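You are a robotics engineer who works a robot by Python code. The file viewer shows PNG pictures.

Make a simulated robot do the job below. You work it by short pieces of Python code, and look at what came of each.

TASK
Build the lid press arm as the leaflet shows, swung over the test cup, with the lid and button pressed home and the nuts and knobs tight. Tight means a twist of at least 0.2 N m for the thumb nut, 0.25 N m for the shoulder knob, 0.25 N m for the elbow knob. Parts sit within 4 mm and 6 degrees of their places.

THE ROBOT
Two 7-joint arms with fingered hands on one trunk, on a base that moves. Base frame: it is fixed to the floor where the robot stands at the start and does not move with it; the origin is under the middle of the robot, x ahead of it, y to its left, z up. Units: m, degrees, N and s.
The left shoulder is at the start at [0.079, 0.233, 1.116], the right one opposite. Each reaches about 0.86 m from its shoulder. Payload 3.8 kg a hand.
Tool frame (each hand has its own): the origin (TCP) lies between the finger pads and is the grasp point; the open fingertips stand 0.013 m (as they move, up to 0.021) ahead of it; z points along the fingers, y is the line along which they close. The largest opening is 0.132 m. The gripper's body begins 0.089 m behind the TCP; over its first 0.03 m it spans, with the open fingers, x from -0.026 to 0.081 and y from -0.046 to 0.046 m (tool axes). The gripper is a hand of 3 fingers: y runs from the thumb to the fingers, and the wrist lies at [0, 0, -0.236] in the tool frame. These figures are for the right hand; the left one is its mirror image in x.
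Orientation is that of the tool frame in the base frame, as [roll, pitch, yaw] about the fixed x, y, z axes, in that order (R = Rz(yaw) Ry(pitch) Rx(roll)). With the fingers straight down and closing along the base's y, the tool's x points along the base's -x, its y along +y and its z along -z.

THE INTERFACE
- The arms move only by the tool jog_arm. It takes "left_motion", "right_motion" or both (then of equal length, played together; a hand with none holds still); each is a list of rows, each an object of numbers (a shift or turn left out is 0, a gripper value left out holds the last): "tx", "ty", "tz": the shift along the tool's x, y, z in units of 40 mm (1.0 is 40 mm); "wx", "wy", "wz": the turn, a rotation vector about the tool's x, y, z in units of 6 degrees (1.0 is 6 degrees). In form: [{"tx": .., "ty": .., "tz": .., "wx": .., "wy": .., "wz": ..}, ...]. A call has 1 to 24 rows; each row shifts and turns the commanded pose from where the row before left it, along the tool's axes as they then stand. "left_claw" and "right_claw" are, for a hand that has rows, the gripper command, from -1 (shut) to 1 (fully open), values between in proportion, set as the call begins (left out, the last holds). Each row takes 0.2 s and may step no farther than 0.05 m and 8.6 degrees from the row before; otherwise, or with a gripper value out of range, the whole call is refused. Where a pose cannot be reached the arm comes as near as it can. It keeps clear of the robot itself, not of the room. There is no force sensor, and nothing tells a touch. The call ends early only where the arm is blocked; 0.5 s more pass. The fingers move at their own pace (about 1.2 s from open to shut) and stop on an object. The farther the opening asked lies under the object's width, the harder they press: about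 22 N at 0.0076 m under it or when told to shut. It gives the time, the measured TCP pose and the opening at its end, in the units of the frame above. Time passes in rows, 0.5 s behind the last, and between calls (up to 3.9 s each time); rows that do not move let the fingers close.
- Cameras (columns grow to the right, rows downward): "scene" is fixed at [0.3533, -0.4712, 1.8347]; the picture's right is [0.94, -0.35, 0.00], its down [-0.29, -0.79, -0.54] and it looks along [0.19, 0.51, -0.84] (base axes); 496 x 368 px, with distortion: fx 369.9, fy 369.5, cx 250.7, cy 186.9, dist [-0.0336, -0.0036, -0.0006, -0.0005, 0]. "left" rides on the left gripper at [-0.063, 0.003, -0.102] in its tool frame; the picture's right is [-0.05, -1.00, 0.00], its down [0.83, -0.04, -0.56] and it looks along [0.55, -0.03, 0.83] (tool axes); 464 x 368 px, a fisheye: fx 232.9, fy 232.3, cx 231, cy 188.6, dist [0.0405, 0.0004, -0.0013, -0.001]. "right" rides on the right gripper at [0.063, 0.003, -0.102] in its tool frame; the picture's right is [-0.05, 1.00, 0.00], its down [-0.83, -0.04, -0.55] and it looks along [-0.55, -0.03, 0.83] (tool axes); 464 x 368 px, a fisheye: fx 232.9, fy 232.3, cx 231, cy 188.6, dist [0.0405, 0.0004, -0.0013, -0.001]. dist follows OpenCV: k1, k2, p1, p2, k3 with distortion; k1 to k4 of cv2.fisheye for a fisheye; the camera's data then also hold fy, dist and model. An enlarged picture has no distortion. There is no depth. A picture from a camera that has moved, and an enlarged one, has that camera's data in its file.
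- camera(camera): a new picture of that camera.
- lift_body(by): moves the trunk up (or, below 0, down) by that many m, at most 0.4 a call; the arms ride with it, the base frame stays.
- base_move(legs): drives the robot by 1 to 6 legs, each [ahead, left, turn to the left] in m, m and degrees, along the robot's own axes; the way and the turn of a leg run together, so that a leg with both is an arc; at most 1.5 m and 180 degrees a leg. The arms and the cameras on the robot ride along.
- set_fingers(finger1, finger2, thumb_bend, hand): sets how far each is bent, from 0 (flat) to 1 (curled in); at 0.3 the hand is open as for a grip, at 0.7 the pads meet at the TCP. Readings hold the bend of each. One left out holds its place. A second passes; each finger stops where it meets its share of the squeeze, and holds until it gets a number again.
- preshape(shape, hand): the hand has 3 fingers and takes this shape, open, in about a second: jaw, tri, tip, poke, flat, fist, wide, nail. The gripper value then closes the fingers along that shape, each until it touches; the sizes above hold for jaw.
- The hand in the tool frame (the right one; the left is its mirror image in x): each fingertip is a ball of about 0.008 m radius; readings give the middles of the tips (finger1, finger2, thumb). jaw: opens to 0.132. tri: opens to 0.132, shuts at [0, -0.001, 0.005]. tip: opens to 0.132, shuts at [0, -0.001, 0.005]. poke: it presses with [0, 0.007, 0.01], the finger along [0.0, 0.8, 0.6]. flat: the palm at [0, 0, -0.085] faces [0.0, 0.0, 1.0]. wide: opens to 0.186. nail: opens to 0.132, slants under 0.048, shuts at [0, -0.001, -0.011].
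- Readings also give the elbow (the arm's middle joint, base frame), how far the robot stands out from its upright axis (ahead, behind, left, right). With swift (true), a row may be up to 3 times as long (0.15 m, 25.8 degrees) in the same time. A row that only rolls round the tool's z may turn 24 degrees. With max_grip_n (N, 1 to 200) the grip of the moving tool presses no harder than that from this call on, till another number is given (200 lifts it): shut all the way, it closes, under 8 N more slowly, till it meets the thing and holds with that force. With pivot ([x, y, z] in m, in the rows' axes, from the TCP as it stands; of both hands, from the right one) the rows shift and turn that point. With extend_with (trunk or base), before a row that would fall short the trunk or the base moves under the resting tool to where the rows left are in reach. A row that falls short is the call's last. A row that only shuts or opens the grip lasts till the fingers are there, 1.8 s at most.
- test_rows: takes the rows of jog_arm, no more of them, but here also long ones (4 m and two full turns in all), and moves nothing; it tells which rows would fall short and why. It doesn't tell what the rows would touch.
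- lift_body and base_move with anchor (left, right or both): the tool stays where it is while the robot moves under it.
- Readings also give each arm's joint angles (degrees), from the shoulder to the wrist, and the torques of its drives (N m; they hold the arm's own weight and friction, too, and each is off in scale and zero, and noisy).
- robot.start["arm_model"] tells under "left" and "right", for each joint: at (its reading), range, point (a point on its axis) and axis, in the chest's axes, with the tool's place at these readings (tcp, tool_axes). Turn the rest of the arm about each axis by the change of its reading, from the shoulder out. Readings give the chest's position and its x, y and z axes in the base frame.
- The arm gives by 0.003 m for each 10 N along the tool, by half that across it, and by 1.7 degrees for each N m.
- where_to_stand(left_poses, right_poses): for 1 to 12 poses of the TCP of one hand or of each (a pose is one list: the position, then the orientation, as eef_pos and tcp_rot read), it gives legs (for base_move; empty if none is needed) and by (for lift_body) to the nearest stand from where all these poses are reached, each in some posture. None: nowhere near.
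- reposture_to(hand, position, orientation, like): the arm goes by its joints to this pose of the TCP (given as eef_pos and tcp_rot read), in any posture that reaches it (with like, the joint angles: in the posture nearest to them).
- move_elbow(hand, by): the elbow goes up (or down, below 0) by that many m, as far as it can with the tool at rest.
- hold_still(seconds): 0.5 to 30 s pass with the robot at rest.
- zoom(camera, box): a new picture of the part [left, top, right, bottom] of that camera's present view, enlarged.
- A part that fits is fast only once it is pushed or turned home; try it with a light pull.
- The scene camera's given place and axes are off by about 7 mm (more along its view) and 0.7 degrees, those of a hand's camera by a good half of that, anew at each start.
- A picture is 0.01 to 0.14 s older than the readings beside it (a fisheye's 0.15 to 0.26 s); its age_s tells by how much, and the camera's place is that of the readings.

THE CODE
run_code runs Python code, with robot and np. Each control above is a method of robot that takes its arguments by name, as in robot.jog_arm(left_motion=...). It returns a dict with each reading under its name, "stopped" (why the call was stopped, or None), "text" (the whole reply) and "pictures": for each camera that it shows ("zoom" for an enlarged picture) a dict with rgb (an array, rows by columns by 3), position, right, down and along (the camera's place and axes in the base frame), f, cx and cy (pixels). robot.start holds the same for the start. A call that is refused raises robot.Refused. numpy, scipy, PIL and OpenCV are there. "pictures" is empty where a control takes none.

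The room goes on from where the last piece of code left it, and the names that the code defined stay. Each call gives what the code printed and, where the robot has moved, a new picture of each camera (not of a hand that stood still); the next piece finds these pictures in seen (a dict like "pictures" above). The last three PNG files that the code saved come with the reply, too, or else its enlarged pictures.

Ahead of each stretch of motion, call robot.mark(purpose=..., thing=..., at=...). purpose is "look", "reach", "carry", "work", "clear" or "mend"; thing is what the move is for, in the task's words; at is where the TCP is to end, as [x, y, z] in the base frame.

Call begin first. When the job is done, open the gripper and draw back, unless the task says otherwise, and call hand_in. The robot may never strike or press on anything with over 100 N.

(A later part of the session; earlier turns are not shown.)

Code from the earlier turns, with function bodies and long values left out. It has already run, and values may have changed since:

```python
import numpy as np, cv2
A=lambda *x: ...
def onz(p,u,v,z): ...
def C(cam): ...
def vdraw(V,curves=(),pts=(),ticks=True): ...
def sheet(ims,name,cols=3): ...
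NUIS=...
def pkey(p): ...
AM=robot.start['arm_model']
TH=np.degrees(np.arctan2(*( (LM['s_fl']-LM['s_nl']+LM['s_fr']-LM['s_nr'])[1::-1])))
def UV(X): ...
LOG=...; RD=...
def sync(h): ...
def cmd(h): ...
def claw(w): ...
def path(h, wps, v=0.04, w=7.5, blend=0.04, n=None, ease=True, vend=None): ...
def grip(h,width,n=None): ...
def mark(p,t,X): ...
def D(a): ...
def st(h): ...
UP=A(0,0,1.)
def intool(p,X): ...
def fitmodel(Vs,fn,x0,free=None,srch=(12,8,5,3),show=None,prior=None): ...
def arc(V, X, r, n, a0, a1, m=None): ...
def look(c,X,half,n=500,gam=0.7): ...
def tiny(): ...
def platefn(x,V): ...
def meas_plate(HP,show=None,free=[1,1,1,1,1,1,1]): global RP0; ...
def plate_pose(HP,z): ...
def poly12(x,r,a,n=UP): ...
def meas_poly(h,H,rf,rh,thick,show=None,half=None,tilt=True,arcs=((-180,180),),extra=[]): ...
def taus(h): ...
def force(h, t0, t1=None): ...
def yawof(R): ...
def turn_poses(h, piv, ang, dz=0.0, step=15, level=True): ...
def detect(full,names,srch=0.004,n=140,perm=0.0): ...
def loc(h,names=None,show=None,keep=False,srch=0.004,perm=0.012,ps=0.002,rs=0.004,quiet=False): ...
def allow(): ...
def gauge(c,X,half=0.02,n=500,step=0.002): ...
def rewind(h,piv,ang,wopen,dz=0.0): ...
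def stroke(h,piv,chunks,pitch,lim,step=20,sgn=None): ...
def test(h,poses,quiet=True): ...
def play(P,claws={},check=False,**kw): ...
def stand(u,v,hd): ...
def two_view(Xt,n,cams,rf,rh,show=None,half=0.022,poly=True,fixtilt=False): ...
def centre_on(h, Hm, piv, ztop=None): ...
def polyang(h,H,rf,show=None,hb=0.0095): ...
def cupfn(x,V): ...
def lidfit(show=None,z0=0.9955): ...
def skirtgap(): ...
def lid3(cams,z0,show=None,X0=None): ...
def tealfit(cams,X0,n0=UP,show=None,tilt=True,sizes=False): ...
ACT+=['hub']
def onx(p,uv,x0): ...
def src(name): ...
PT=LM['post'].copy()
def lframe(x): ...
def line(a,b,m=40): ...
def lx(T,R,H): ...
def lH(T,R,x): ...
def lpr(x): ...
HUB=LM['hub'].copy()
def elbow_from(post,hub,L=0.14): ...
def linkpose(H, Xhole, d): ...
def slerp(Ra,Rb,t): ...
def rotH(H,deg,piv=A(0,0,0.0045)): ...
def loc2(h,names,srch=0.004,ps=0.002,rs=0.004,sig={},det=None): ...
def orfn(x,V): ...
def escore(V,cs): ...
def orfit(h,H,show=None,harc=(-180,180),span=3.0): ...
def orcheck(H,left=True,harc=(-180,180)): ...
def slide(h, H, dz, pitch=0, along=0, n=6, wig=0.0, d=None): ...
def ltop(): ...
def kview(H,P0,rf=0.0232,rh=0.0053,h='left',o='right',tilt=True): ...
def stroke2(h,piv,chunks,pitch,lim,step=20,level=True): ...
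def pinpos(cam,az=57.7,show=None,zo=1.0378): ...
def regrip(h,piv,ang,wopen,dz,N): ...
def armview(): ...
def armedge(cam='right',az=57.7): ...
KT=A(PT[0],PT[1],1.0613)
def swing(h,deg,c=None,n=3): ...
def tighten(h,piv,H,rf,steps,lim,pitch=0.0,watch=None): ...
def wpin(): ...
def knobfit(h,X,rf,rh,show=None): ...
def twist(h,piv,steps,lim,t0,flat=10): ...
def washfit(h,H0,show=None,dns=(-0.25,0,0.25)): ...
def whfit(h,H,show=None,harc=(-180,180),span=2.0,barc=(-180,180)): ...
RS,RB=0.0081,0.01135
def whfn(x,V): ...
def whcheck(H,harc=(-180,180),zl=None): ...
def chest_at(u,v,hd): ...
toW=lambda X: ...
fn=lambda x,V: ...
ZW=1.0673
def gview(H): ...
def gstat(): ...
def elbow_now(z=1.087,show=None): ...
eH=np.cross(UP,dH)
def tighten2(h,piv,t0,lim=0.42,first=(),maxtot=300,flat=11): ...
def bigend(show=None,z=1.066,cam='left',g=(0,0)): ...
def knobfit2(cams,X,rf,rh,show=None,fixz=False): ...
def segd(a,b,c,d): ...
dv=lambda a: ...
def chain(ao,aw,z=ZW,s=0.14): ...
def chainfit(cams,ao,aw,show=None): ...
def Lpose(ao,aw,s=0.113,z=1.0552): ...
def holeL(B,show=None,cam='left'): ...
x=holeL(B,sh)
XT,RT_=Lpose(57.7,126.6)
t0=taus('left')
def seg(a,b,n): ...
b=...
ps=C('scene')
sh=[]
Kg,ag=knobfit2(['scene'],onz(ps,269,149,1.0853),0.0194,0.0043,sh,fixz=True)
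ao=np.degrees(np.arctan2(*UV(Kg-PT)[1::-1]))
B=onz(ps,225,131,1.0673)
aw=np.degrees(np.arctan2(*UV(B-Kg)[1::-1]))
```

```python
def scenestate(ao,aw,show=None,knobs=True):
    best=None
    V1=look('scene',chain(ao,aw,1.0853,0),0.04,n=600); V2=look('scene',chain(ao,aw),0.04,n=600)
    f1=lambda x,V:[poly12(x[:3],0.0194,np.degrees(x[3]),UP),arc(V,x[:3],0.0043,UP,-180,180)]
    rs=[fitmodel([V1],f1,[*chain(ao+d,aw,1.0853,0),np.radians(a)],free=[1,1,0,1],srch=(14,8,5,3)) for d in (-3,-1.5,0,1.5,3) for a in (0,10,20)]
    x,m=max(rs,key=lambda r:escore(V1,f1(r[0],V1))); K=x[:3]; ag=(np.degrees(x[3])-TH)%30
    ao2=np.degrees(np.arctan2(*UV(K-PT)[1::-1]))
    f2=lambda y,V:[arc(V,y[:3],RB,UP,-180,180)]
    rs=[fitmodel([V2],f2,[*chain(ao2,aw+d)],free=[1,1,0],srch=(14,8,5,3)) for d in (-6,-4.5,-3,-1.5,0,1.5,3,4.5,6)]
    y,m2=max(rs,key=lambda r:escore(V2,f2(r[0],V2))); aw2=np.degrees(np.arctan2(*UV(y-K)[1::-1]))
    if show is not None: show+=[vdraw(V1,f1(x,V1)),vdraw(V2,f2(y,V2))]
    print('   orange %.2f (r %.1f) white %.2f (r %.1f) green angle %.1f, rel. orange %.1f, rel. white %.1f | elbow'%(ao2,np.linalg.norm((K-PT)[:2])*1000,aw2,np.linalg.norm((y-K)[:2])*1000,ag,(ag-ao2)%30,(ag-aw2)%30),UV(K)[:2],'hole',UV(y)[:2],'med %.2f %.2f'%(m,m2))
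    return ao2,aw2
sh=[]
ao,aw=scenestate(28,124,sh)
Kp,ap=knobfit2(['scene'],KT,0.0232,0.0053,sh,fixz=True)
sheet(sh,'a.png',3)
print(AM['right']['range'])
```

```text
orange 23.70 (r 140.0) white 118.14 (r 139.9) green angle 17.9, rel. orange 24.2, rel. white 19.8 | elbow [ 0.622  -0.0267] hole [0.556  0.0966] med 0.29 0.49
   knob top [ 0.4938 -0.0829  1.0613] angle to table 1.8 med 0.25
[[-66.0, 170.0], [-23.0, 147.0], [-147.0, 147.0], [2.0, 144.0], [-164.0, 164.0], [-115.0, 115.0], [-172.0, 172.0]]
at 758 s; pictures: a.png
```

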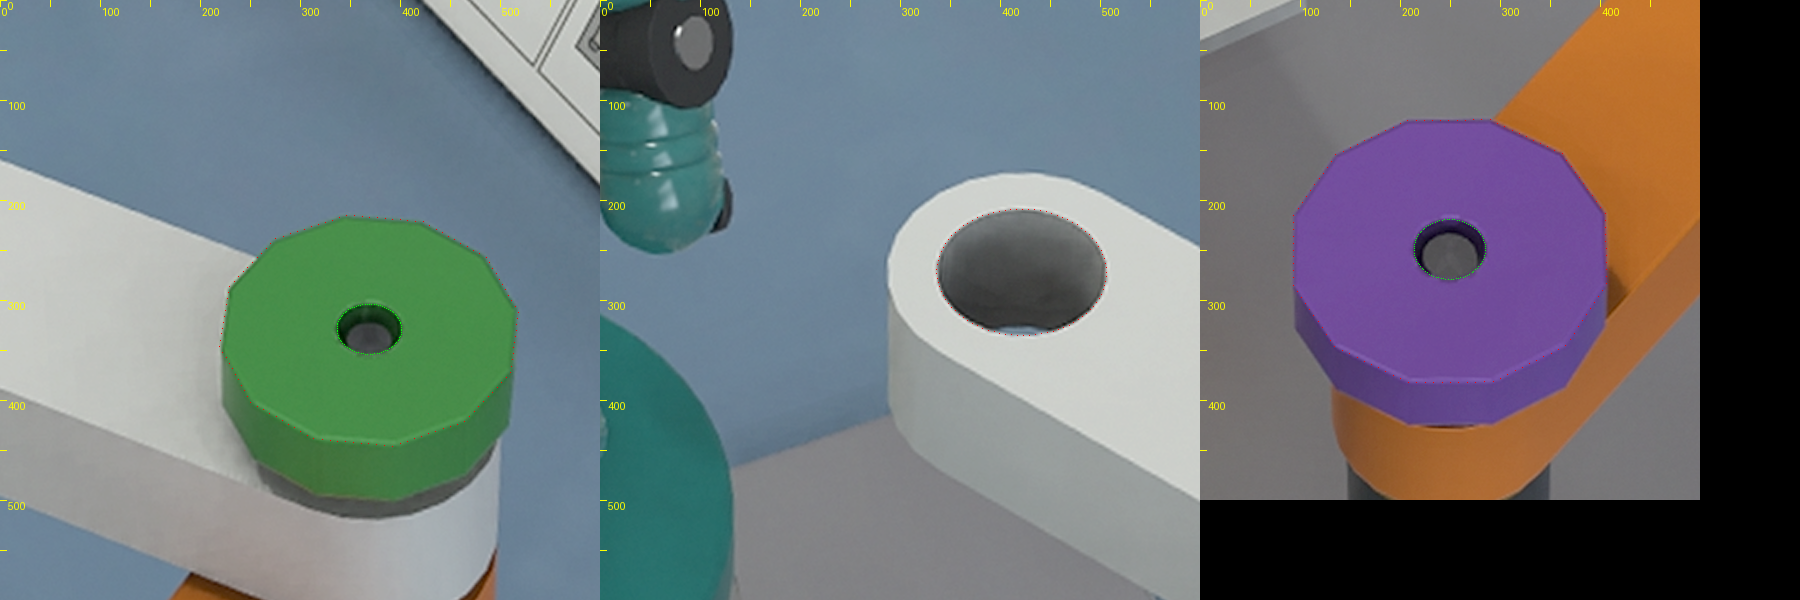

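```python
NUIS.pop(pkey(C('left')),None); loc('left'); sync('left'); sync('right')
def Rpose(ao,r=0.085,z=1.0273):
    R=D(ao); P=PT+r*dv(ao); return A(P[0],P[1],z)-R@A(0,-0.0003,0.005),R
XR,RR=Rpose(23.7); XL,RL=Lpose(23.7,118.14,0.110)
Pr=path('right',[(A(XR[0],XR[1],1.118),RR),(XR,RR)],v=0.03,w=8,blend=0.015)
Pl=path('left',[Lpose(23.7,118.14,0.175),(XL,RL)],v=0.015,blend=0.015)
print(len(Pr),len(Pl)); test('right',Pr); test('left',Pl)
Pl=[cmd('left')]*(len(Pr)-len(Pl))+Pl
mark('mend','orange arm and white forearm',XR)
play({'right':Pr,'left':Pl},{'left':claw(0.06)},max_grip_n=40)
st('left'); st('right')
sh=[]; B=chain(23.7,118.14); x=holeL(B,sh)
print('grip point in tool',intool(C('left'),x+chain(23.7,118.14,1.0552,0.110)-B).round(1))
loc('right'); print('orange mid in tool',intool(C('right'),A(*(PT+0.085*dv(23.7))[:2],1.0273)).round(1))
Kp,ap=knobfit2(['right'],KT,0.0232,0.0053,sh,fixz=True)
sheet(sh,'a.png',3)
```

```text
loc left corr [-0.7  0.2 -1.3] [-0.04  0.08  0.  ] sd [0.3 0.2 0.3] s_fl:0.1 s_nr:0.1 s_fr:0.1 hub:0.1 
17 9
left t 762.2 uvz [0.571  0.0723 1.0611] rpy [180.  -25.  -61.7] | meas-cmd mm [2.4 0.4 1.4] deg [-0.01  0.02  0.13] | w 0.0587
   q [141.0, 59.6, -86.6, 118.7, -64.9, 58.9, 104.3] tau [11.06, 3.47, 6.33, -1.81, -0.15, -0.33, 0.01] elbow [0.416 0.44  1.292] tips [[-12.1, 36.4, 5.1], [12.4, 37.8, 5.1], [0.2, -39.3, 4.3]]
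right t 762.2 uvz [ 0.5708 -0.0479  1.0323] rpy [179.8   0.2  24.1] | meas-cmd mm [-0.9  1.3 -0. ] deg [-0.21  0.1   0.41] | w 0.0556
   q [146.8, 74.7, -98.7, 125.1, 121.5, -81.3, 152.2] tau [14.48, -0.48, 3.11, -3.29, -0.14, 0.11, 0.01] elbow [ 0.531 -0.343  1.294] tips [[12.5, 35.8, 5.4], [-11.8, 36.5, 4.3], [-0.5, -36.9, 4.1]]
   hole seen at [0.5578 0.0953 1.0685] minus expected [ 1.8 -1.4  1.2] med 0.27 in tool [-21.    0.8 -18. ]
grip point in tool [1.1 0.8 5.7]
loc right corr [1.2 0.  0.4] [-0.07  0.01 -0.06] sd [0.5 0.6 0.3] s_fl:0.1 s_fr:0.2 t1:0.2 
orange mid in tool [-0.7  0.7  5.4]
   knob top [ 0.4927 -0.083   1.0613] angle to table 1.7 med 0.45
at 762 s; pictures: scene, right, left, a.png
```

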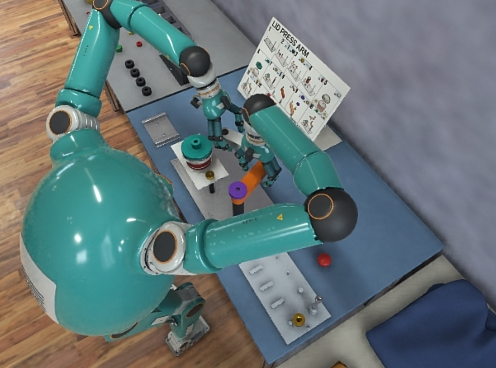

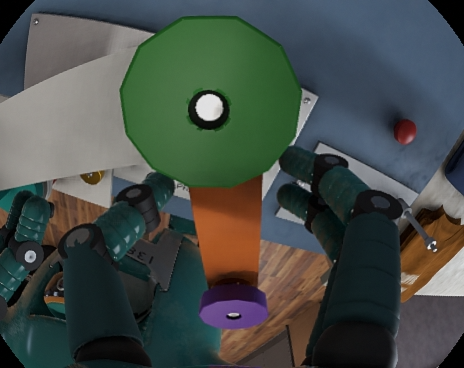

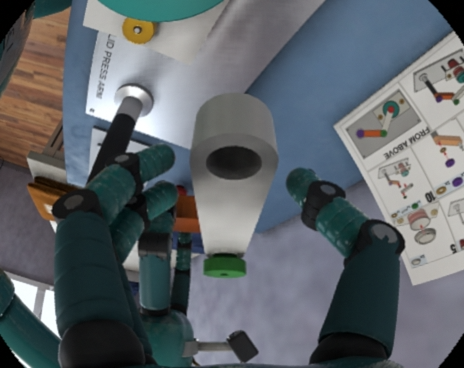

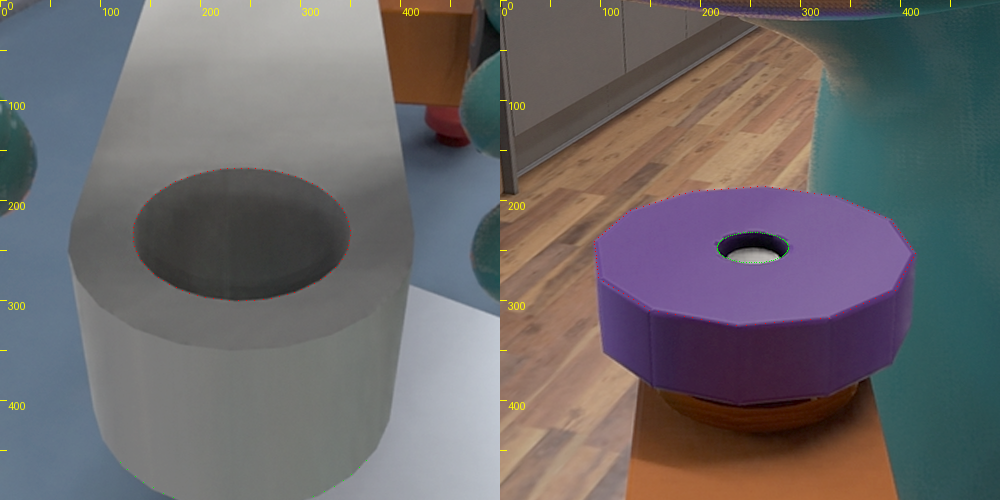

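```python
mark('mend','arm swung back over the test cup',Rpose(57.7)[0])
play({'right':[cmd('right')],'left':[cmd('left')]},{'left':claw(0.0365),'right':claw(0.0365)},max_grip_n=40)
tR,tL=taus('right'),taus('left'); print(RD['left_width'],RD['right_width'])
cur_a=[23.7,118.14]
def swing2(ao,aw,n):
    a0,w0=cur_a; ts=np.linspace(0,1,n+1)[1:]
    play({'right':[Rpose(a0+(ao-a0)*t) for t in ts],'left':[Lpose(a0+(ao-a0)*t,w0+(aw-w0)*t,0.110) for t in ts]})
    cur_a[:]=[ao,aw]
    print('t',RD['time_s'],'R',force('right',tR),RD['right_width'],(A(RD['right_fingertips'])[:,1]*1000).round(1),'L',force('left',tL),RD['left_width'],(A(RD['left_fingertips'])[:,1]*1000).round(1))
def kstate(sh=None):
    Kg,ag=knobfit2(['right'],chain(cur_a[0]-1,0,1.0853,0),0.0194,0.0043,sh,fixz=True)
    Kp,ap=knobfit2(['scene'],KT,0.0232,0.0053,sh,fixz=True)
    a=np.degrees(np.arctan2(*UV(Kg-PT)[1::-1])); print('   orange %.2f green rel orange %.1f'%(a,(ag-a)%30)); return a
swing2(35,121,6)
sh=[]; kstate(sh); x=holeL(chain(34,121),sh); sheet(sh,'a.png',3)
```

```text
0.0345 0.0353
t 765.5 R (array([ 0.3, -6.5,  4.1]), -0.08) 0.0387 [ 31.2  29.7 -26.9] L (array([-3.8, -1.6,  0.9]), -0.03) 0.0381 [ 28.   27.7 -26.9]
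   knob top [ 0.609  -0.0044  1.0853] angle to table 12.7 med 0.76
   knob top [ 0.4937 -0.083   1.0613] angle to table 5.6 med 0.48
   orange 34.30 green rel orange 8.4
   hole seen at [0.5369 0.1166 1.0721] minus expected [-0.9  1.3  4.8] med 1.19 in tool [-19.6  -1.3 -21.8]
at 769 s; pictures: scene, right, left, a.png
```

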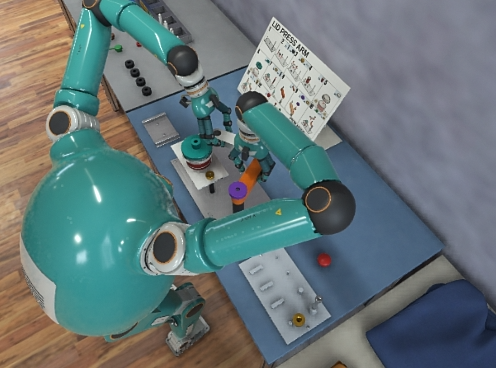

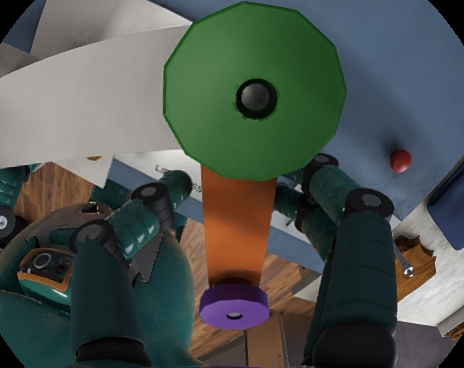

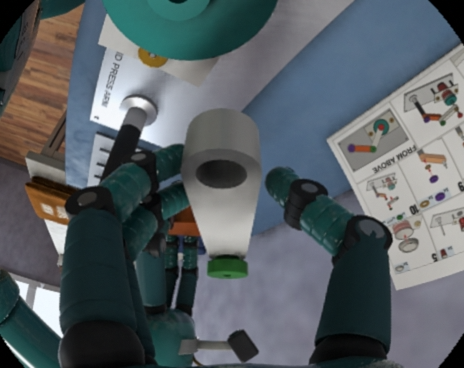

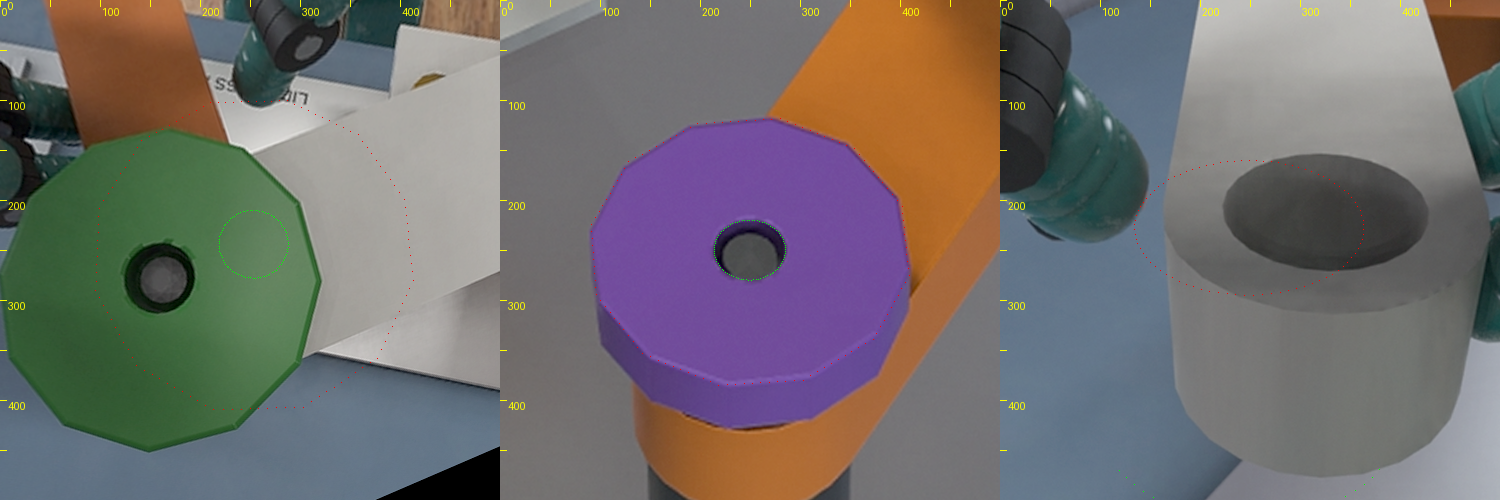

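```python
def elbowfit(cam,ao,show=None,ds=(-6,-4,-2,0,2)):
    V1=look(cam,chain(ao+np.mean(ds),0,1.0853,0),0.042,n=600)
    f1=lambda x,V:[poly12(x[:3],0.0194,np.degrees(x[3]),UP),arc(V,x[:3],0.0043,UP,-180,180)]
    rs=[fitmodel([V1],f1,[*chain(ao+d,0,1.0853,0),np.radians(a)],free=[1,1,0,1],srch=(22,14,8,5,3)) for d in ds for a in (0,15)]
    x,m=max(rs,key=lambda r:escore(V1,f1(r[0],V1))); K=x[:3]; ag=(np.degrees(x[3])-TH)%30
    a=np.degrees(np.arctan2(*UV(K-PT)[1::-1]))
    if show is not None: show.append(vdraw(V1,f1(x,V1)))
    print('   orange %.2f (r %.1f) green angle %.1f rel. orange %.1f med %.2f'%(a,np.linalg.norm((K-PT)[:2])*1000,ag,(ag-a)%30,m)); return a,ag,K
def whitefit(cam,ao,aw,show=None,ds=(-4,-2,0,2,4)):
    V=look(cam,chain(ao,aw),0.036,n=600)
    fn=lambda x,V:[arc(V,x[:3],RB,UP,-180,180),arc(V,x[:3]-UP*0.024,0.0179,UP,-50,50)]
    rs=[fitmodel([V],fn,[*chain(ao,aw+d)],srch=(30,22,14,8,5,3)) for d in ds]
    x,m=max(rs,key=lambda r:escore(V,fn(r[0],V))); K=chain(ao,0,ZW,0)
    if show is not None: show.append(vdraw(V,fn(x,V)))
    a=np.degrees(np.arctan2(*UV(x-K)[1::-1])); print('   white %.2f (r %.1f z %.4f) med %.2f in tool'%(a,np.linalg.norm((x-K)[:2])*1000,x[2],m),intool(C(cam),x).round(1) if cam!='scene' else ''); return a
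sh=[]; ao,ag,K=elbowfit('right',35,sh); aw=whitefit('left',ao,122,sh); sheet(sh,'a.png',3); print(RD['time_s'])
```

```text
orange 31.03 (r 139.4) green angle 28.3 rel. orange 27.3 med 0.56
   white 123.61 (r 140.2 z 1.0671) med 0.31 in tool [-13.5   5.  -13.6]
765.5
at 779 s; pictures: a.png
```

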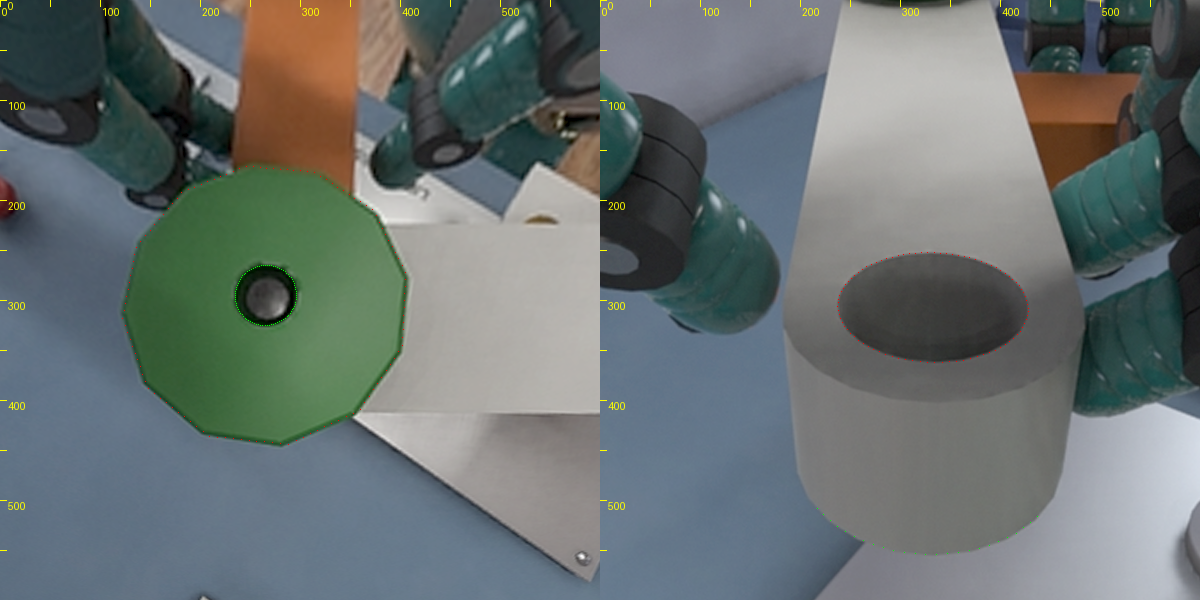

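```python
def swing3(aR,ao,aw,n,s=0.110):
    r0,a0,w0=cur3; ts=np.linspace(0,1,n+1)[1:]
    play({'right':[Rpose(r0+(aR-r0)*t) for t in ts],'left':[Lpose(a0+(ao-a0)*t,w0+(aw-w0)*t,s) for t in ts]})
    cur3[:]=[aR,ao,aw]
    print('t',RD['time_s'],'R',force('right',tR),RD['right_width'],(A(RD['right_fingertips'])[:,1]*1000).round(1),'L',force('left',tL),RD['left_width'],(A(RD['left_fingertips'])[:,1]*1000).round(1))
cur3=[35,35,121]
swing3(55,51,124,9)
sh=[]; ao,ag,K=elbowfit('right',53,sh,ds=(-4,-2,0)); aw=whitefit('left',ao,127,sh,ds=(-2,0,2))
Kp,ap=knobfit2(['scene'],KT,0.0232,0.0053,sh,fixz=True)
sheet(sh,'a.png',3)
```

```text
t 785.3 R (array([  3.7, -17.1,   5.6]), -0.27) 0.0442 [ 38.   34.3 -26.9] L (array([-7.8,  0.2,  3.2]), -0.05) 0.0384 [ 29.7  28.8 -26.9]
   orange 48.76 (r 140.3) green angle 27.0 rel. orange 8.2 med 1.17
   white 128.83 (r 144.2 z 1.0666) med 0.94 in tool [-22.5   9.5 -16.7]
   knob top [ 0.4938 -0.083   1.0613] angle to table 20.2 med 0.26
at 790 s; pictures: scene, right, left, a.png
```

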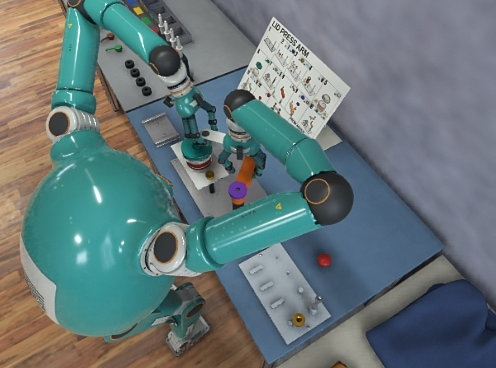

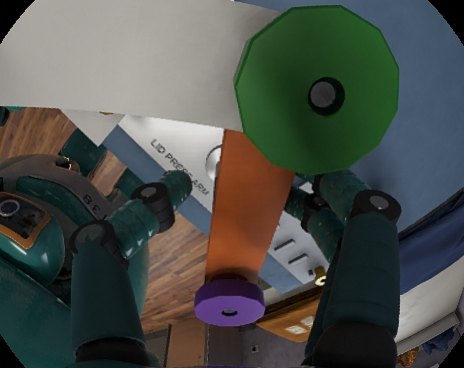

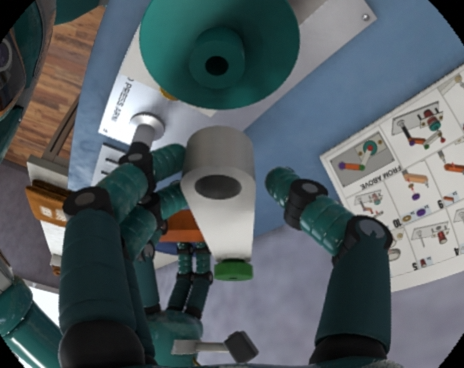

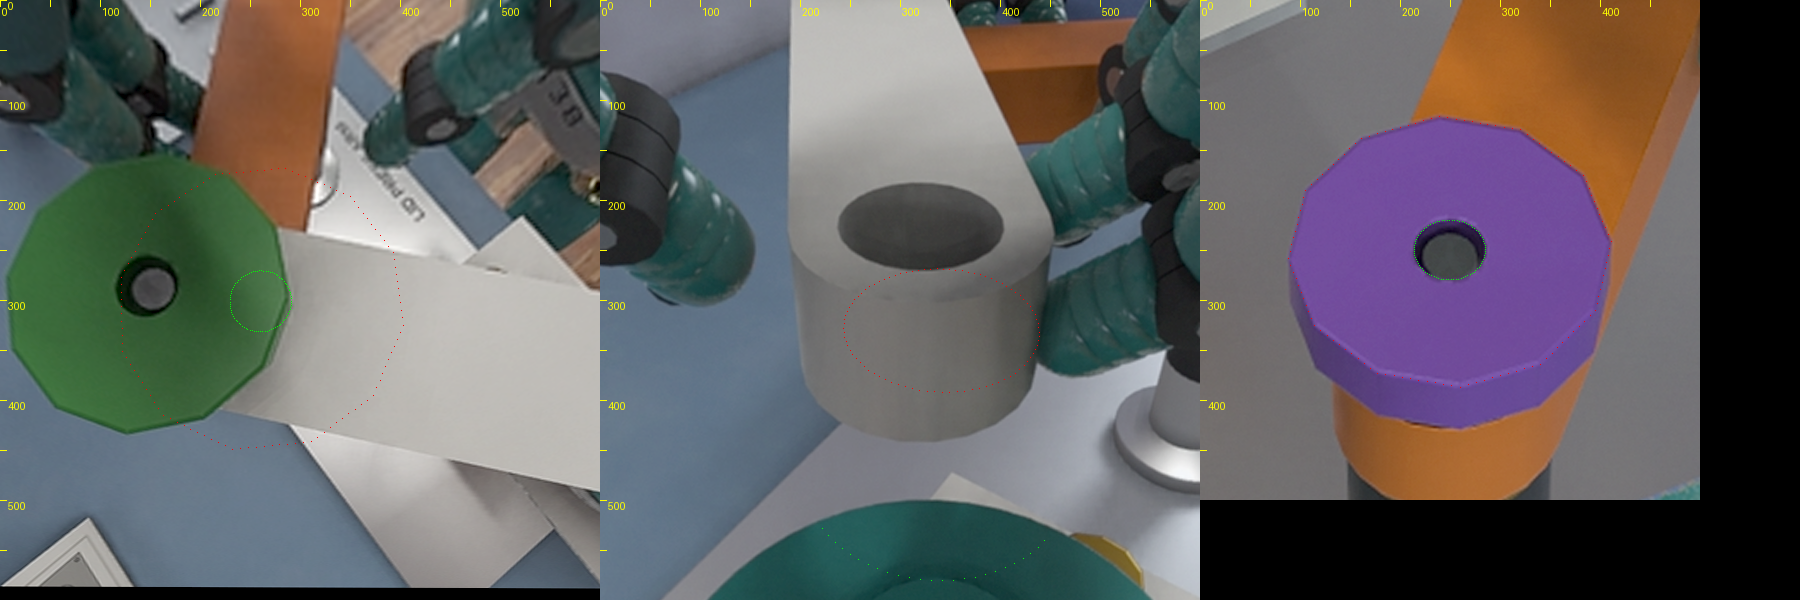

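```python
sh=[]; ao,ag,K=elbowfit('right',44,sh,ds=(-2,0,2)); aw=whitefit('left',ao,127,sh,ds=(-2,0,2)); sheet(sh,'a.png',3)
print('green rel white',(ag-aw)%30); st('right'); st('left')
```

```text
orange 42.46 (r 140.1) green angle 2.8 rel. orange 20.3 med 0.34
   white 129.14 (r 139.0 z 1.0675) med 0.25 in tool [-3.4  6.8 -8.9]
green rel white 23.61846663444223
right t 785.3 uvz [ 0.543  -0.0193  1.033 ] rpy [179.4   0.4  54.3] | meas-cmd mm [ 0.2 -5.7  0.7] deg [-0.64 -0.22 -0.72] | w 0.0442
   q [145.6, 68.9, -93.0, 126.3, 122.7, -81.4, 130.4] tau [15.69, -2.77, 4.7, -4.39, 0.49, 4.58, -0.31] elbow [ 0.541 -0.312  1.302] tips [[10.9, 38.0, 6.0], [-11.4, 34.3, 6.5], [0.1, -26.9, 4.5]]
left t 785.3 uvz [0.5188 0.1174 1.0608] rpy [-179.7  -24.8  -56.4] | meas-cmd mm [ 0.  -1.1  1.1] deg [ 0.34 -0.08 -0.31] | w 0.0384
   q [144.7, 71.2, -87.1, 132.3, -64.9, 59.0, 112.7] tau [9.08, 1.89, 5.67, -3.51, -1.41, -0.55, 0.04] elbow [0.368 0.483 1.299] tips [[-11.8, 29.7, 5.6], [11.3, 28.8, 6.4], [0.1, -26.9, 3.9]]
at 798 s; pictures: a.png
```

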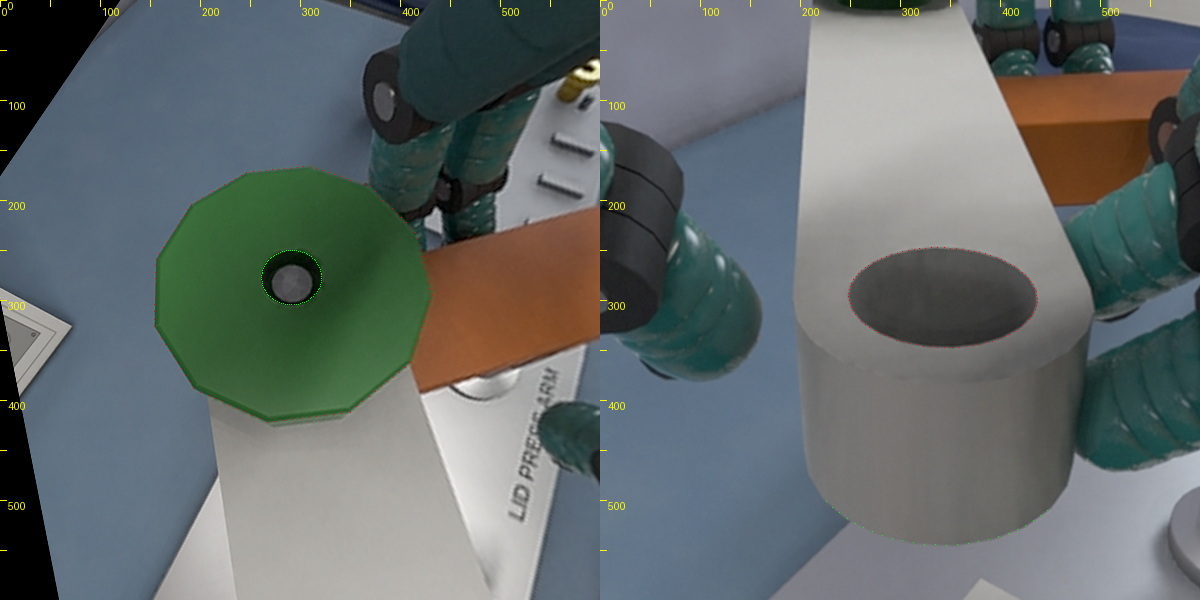

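```python
ts=np.linspace(0,1,10)[1:]
Pr=[Rpose(55+(65.5-55)*t) for t in ts]; Pl=[Lpose(51+(60-51)*t,124+(145-124)*min(1,t*1.15),0.110-0.005*t) for t in ts]
test('right',Pr); test('left',Pl)
play({'right':Pr,'left':Pl}); cur3=[65.5,60,145]
print('t',RD['time_s'],'R',force('right',tR),RD['right_width'],(A(RD['right_fingertips'])[:,1]*1000).round(1),'L',force('left',tL),RD['left_width'],(A(RD['left_fingertips'])[:,1]*1000).round(1))
sh=[]; ao,ag,K=elbowfit('right',60,sh,ds=(-4,-2,0,2)); aw=whitefit('left',ao,ao+86.5,sh,ds=(-2,0,2))
Kp,ap=knobfit2(['scene'],KT,0.0232,0.0053,sh,fixz=True); print('green rel white',(ag-aw)%30)
sheet(sh,'a.png',3)
```

```text
t 804.4 R (array([1.4, 0.2, 0.6]), 0.01) 0.0361 [ 27.4  28.6 -26.9] L (array([-4.8, -0.2,  5.6]), 0.15) 0.0365 [ 27.1  25.9 -26.9]
   orange 61.82 (r 139.1) green angle 17.9 rel. orange 16.1 med 0.82
   white 144.96 (r 140.6 z 1.0661) med 0.50 in tool [-31.    0.6 -22.8]
   knob top [ 0.4938 -0.0829  1.0613] angle to table 8.3 med 0.27
green rel white 22.956968791282023
at 804 s; pictures: scene, right, left, a.png
```

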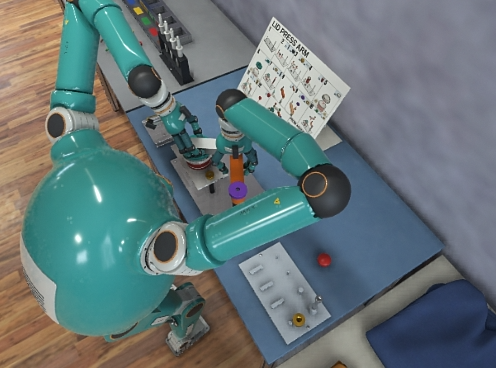

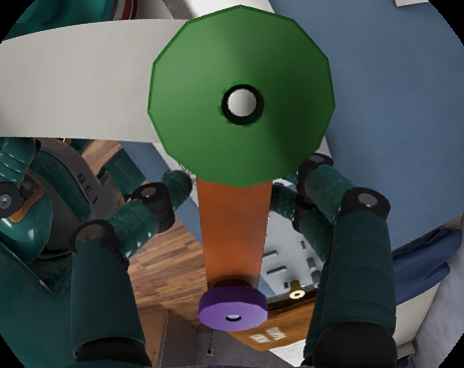

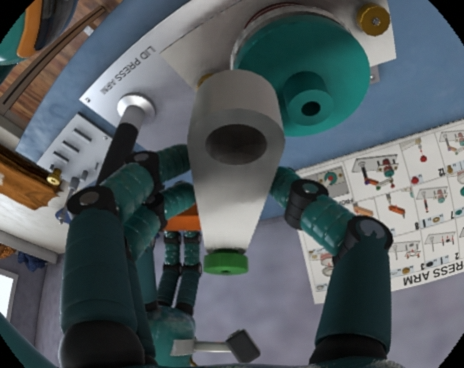

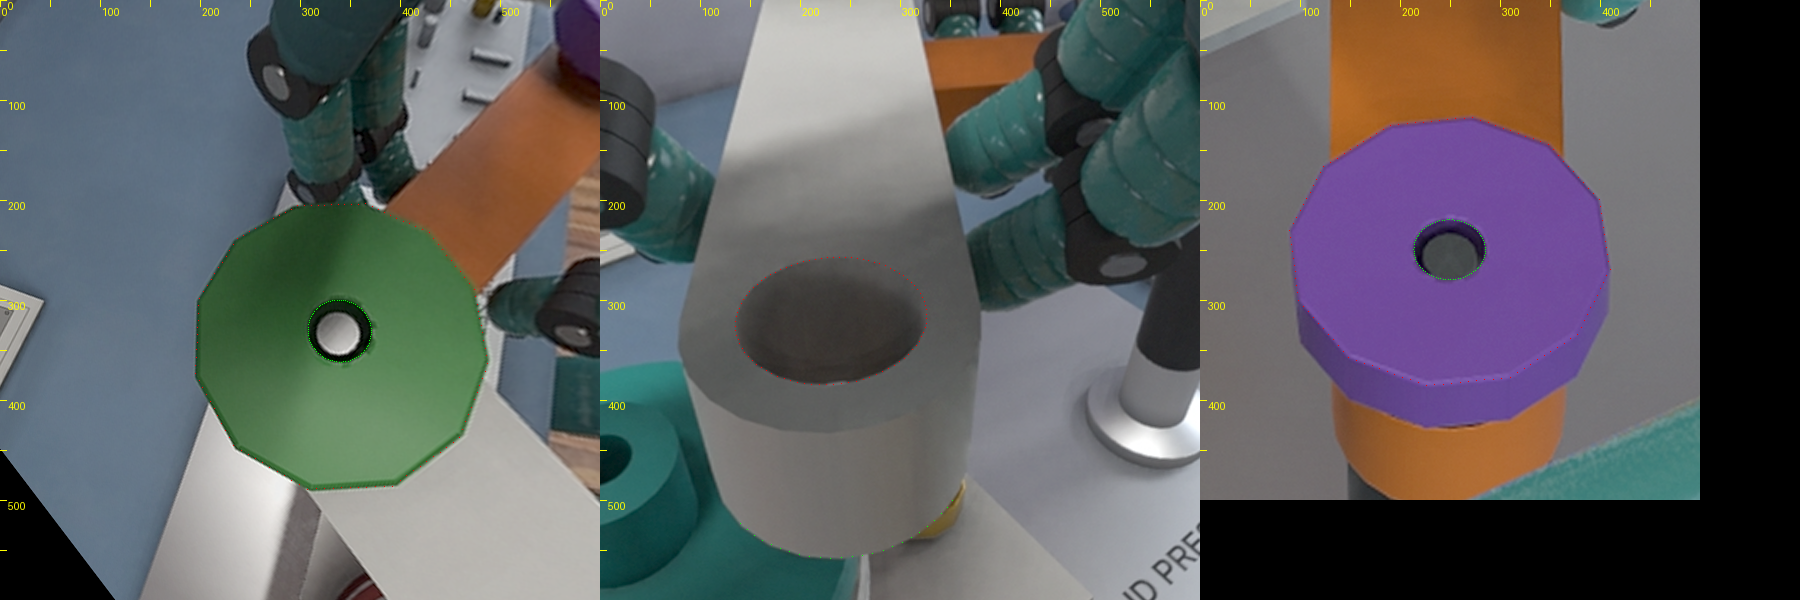

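```python
mark('mend','white forearm swung over the test cup',Lpose(57.7,126,0.105)[0])
ts=np.linspace(0,1,9)[1:]
play({'right':[Rpose(65.5+1.0*t) for t in ts],'left':[Lpose(60+(58.5-60)*t,145+(126.5-145)*t,0.105) for t in ts]}); cur3=[66.5,58.5,126.5]
print('t',RD['time_s'],'R',force('right',tR),RD['right_width'],(A(RD['right_fingertips'])[:,1]*1000).round(1),'L',force('left',tL),RD['left_width'],(A(RD['left_fingertips'])[:,1]*1000).round(1))
sh=[]; ao,ag,K=elbowfit('right',58,sh,ds=(-4,-2,0,2)); aw=whitefit('left',ao,130,sh,ds=(-2,0,2))
Kp,ap=knobfit2(['scene'],KT,0.0232,0.0053,sh,fixz=True); print('green rel white',(ag-aw)%30)
sheet(sh,'a.png',3)
```

```text
t 806.5 R (array([ 4.7, -7. ,  5.1]), -0.07) 0.0397 [ 32.9  30.5 -26.9] L (array([-7.7, -3. ,  7. ]), 0.13) 0.04 [ 31.5  30.5 -26.9]
   orange 59.11 (r 139.8) green angle 7.1 rel. orange 8.0 med 0.49
   white 131.22 (r 138.3 z 1.0672) med 0.47 in tool [-28.   11.  -19.3]
   knob top [ 0.4938 -0.0829  1.0613] angle to table 4.9 med 0.27
green rel white 25.88361339861561
at 811 s; pictures: scene, right, left, a.png
```

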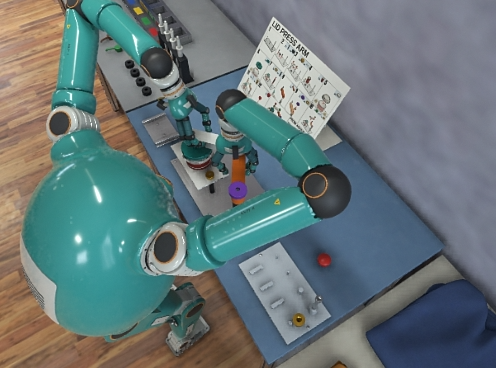

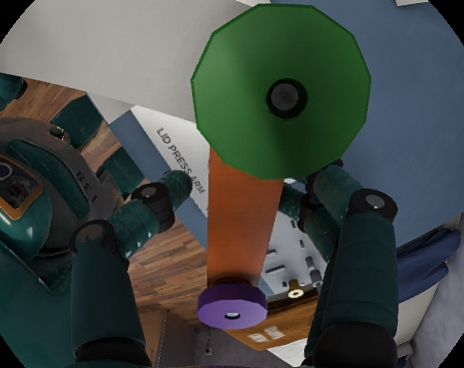

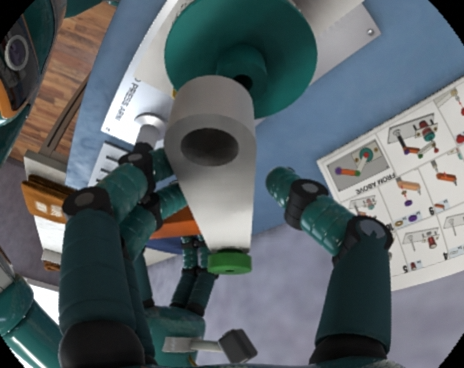

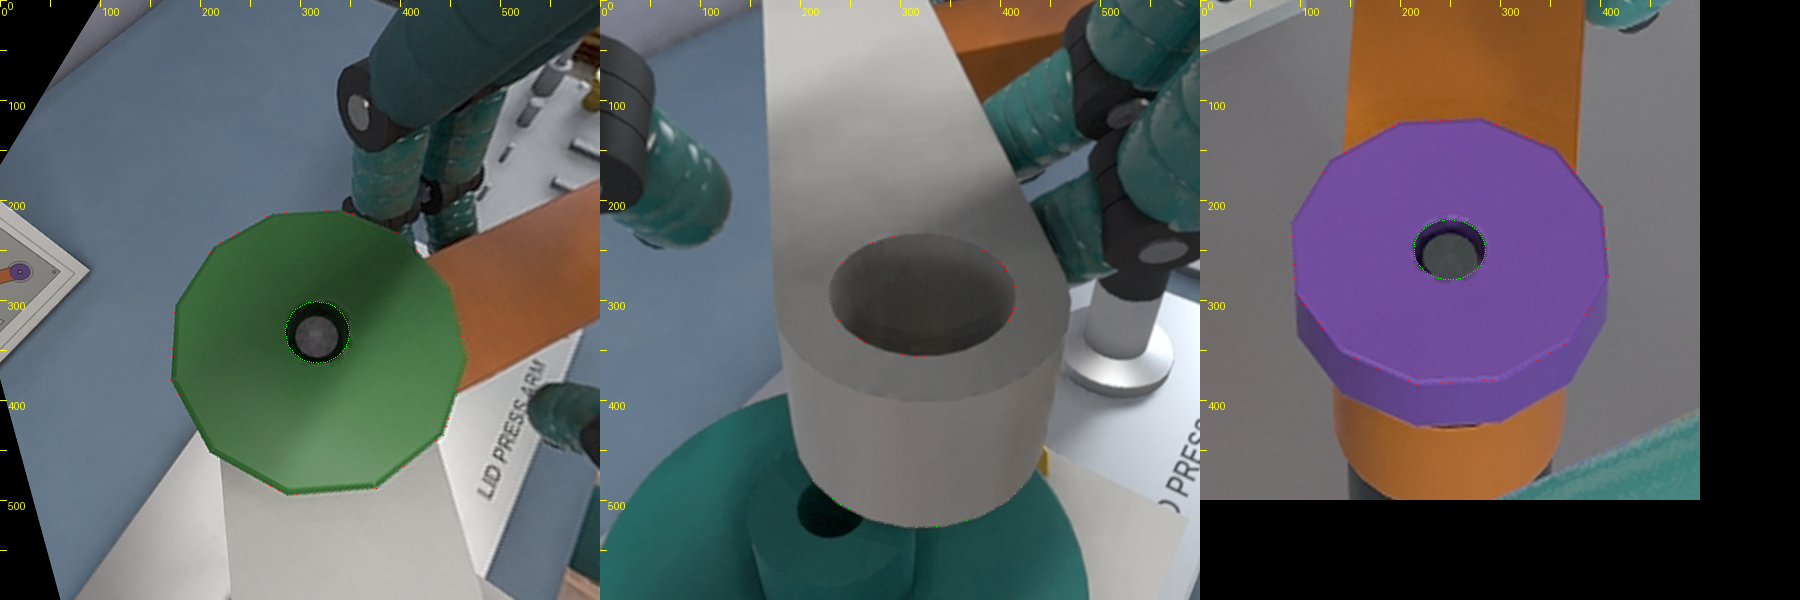

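```python
NOHUB=[k for k in ACT if k!='hub']
def holepolar(cam,ao,aw,show=None,ds=(-1.5,0,1.5),fixz=False):
    V=look(cam,chain(ao,aw),0.034,n=600)
    fn=lambda x,V:[arc(V,x[:3],RB,UP,-180,180),arc(V,x[:3]-UP*0.024,0.0179,UP,-50,50)]
    rs=[fitmodel([V],fn,[*chain(ao,aw+d)],free=[1,1,not fixz],srch=(30,22,14,8,5,3)) for d in ds]
    x,m=max(rs,key=lambda r:escore(V,fn(r[0],V)))
    if show is not None: show.append(vdraw(V,fn(x,V)))
    d=np.linalg.norm((x-PT)[:2]); az=np.degrees(np.arctan2(*UV(x-PT)[1::-1])); rel=2*np.degrees(np.arccos(d/0.28))
    d0=np.linalg.norm((HUB-PT)[:2]); az0=np.degrees(np.arctan2(*UV(HUB-PT)[1::-1]))
    print('   %s hole'%cam,UV(x),'radial %.2f mm, round the post %.2f deg (%.1f mm) | rel %.2f orange %.2f white %.2f med %.2f'%((d-d0)*1000,az-az0,np.radians(az-az0)*d*1000,rel,az-rel/2,az+rel/2,m)); return az-rel/2,az+rel/2,x
sh=[]; loc('left',NOHUB); holepolar('left',59,131,sh); loc('right',NOHUB); elbowfit('right',58.5,sh,ds=(-1,0,1)); sheet(sh,'a.png',3)
```

```text
loc left corr [-1.8 -0.5 -0.8] [-0.02  0.04  0.05] sd [0.7 0.8 0.5] s_fl:0.0 s_nr:0.0 FEW
   left hole [0.4744 0.144  1.0684] radial -3.06 mm, round the post 2.73 deg (10.9 mm) | rel 71.10 orange 59.33 white 130.43 med 0.49
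loc FAILED right [('s_nr', np.float64(2.3), np.False_), ('s_fr', np.float64(1.8), np.True_), ('bush', np.float64(8.3), np.True_), ('stR', np.float64(0.8), np.True_), ('t1', np.float64(1.6), np.True_)]
   orange 59.58 (r 139.7) green angle 6.1 rel. orange 6.5 med 0.42
at 852 s; pictures: a.png
```

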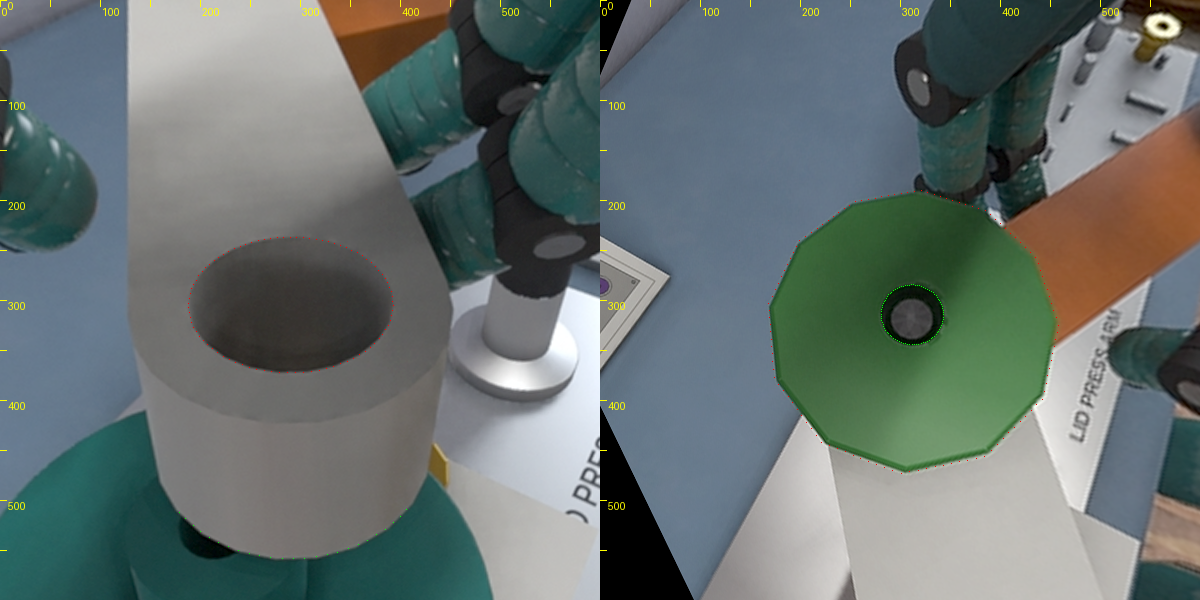

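```python
play({'right':[Rpose(66.5)]*2,'left':[Lpose(58.5,125.3,0.105),Lpose(58.5,124.1,0.105)]}); cur3=[66.5,58.5,124.1]
print('t',RD['time_s'],'R',force('right',tR),RD['right_width'],'L',force('left',tL),RD['left_width'])
play({'right':[Rpose(65),Rpose(63)],'left':[Lpose(58.5,125.5,0.105),Lpose(58.5,127,0.105)]},{'left':claw(0.055),'right':claw(0.055)}); cur3=[63,58.5,127]
print('t',RD['time_s'],'R',force('right',tR),RD['right_width'],'L',force('left',tL),RD['left_width'])
sh=[]; loc('left',NOHUB); ao,aw,x=holepolar('left',59,128.5,sh); loc('right',NOHUB); elbowfit('right',59,sh,ds=(-1,0,1)); Kp,ap=knobfit2(['scene'],KT,0.0232,0.0053,sh,fixz=True); sheet(sh,'a.png',3)
```

```text
t 857.1 R (array([ 4.5, -7. ,  3.4]), -0.07) 0.0396 L (array([-6.5, -2.8,  5.4]), 0.14) 0.039
t 858.1 R (array([ 0. ,  1. , -0.2]), -0.02) 0.0535 L (array([-2.3, -0.3,  3.4]), 0.1) 0.0556
loc left corr [-1.2  0.4 -1. ] [ 0.01  0.02 -0.04] sd [0.7 0.8 0.5] s_fl:0.0 s_nr:0.0 FEW
   left hole [0.4765 0.1458 1.0671] radial -1.39 mm, round the post 2.17 deg (8.7 mm) | rel 69.91 orange 59.36 white 129.27 med 0.45
loc right corr [-2.9 -8.9 -4.5] [ 0.08 -0.02  0.13] sd [0.8 0.4 1. ] s_fr:0.2 bush:0.1 FEW
   orange 60.43 (r 137.1) green angle 24.5 rel. orange 24.1 med 0.92
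   knob top [ 0.4938 -0.0829  1.0613] angle to table 4.7 med 0.26
at 858 s; pictures: scene, right, left, a.png
```

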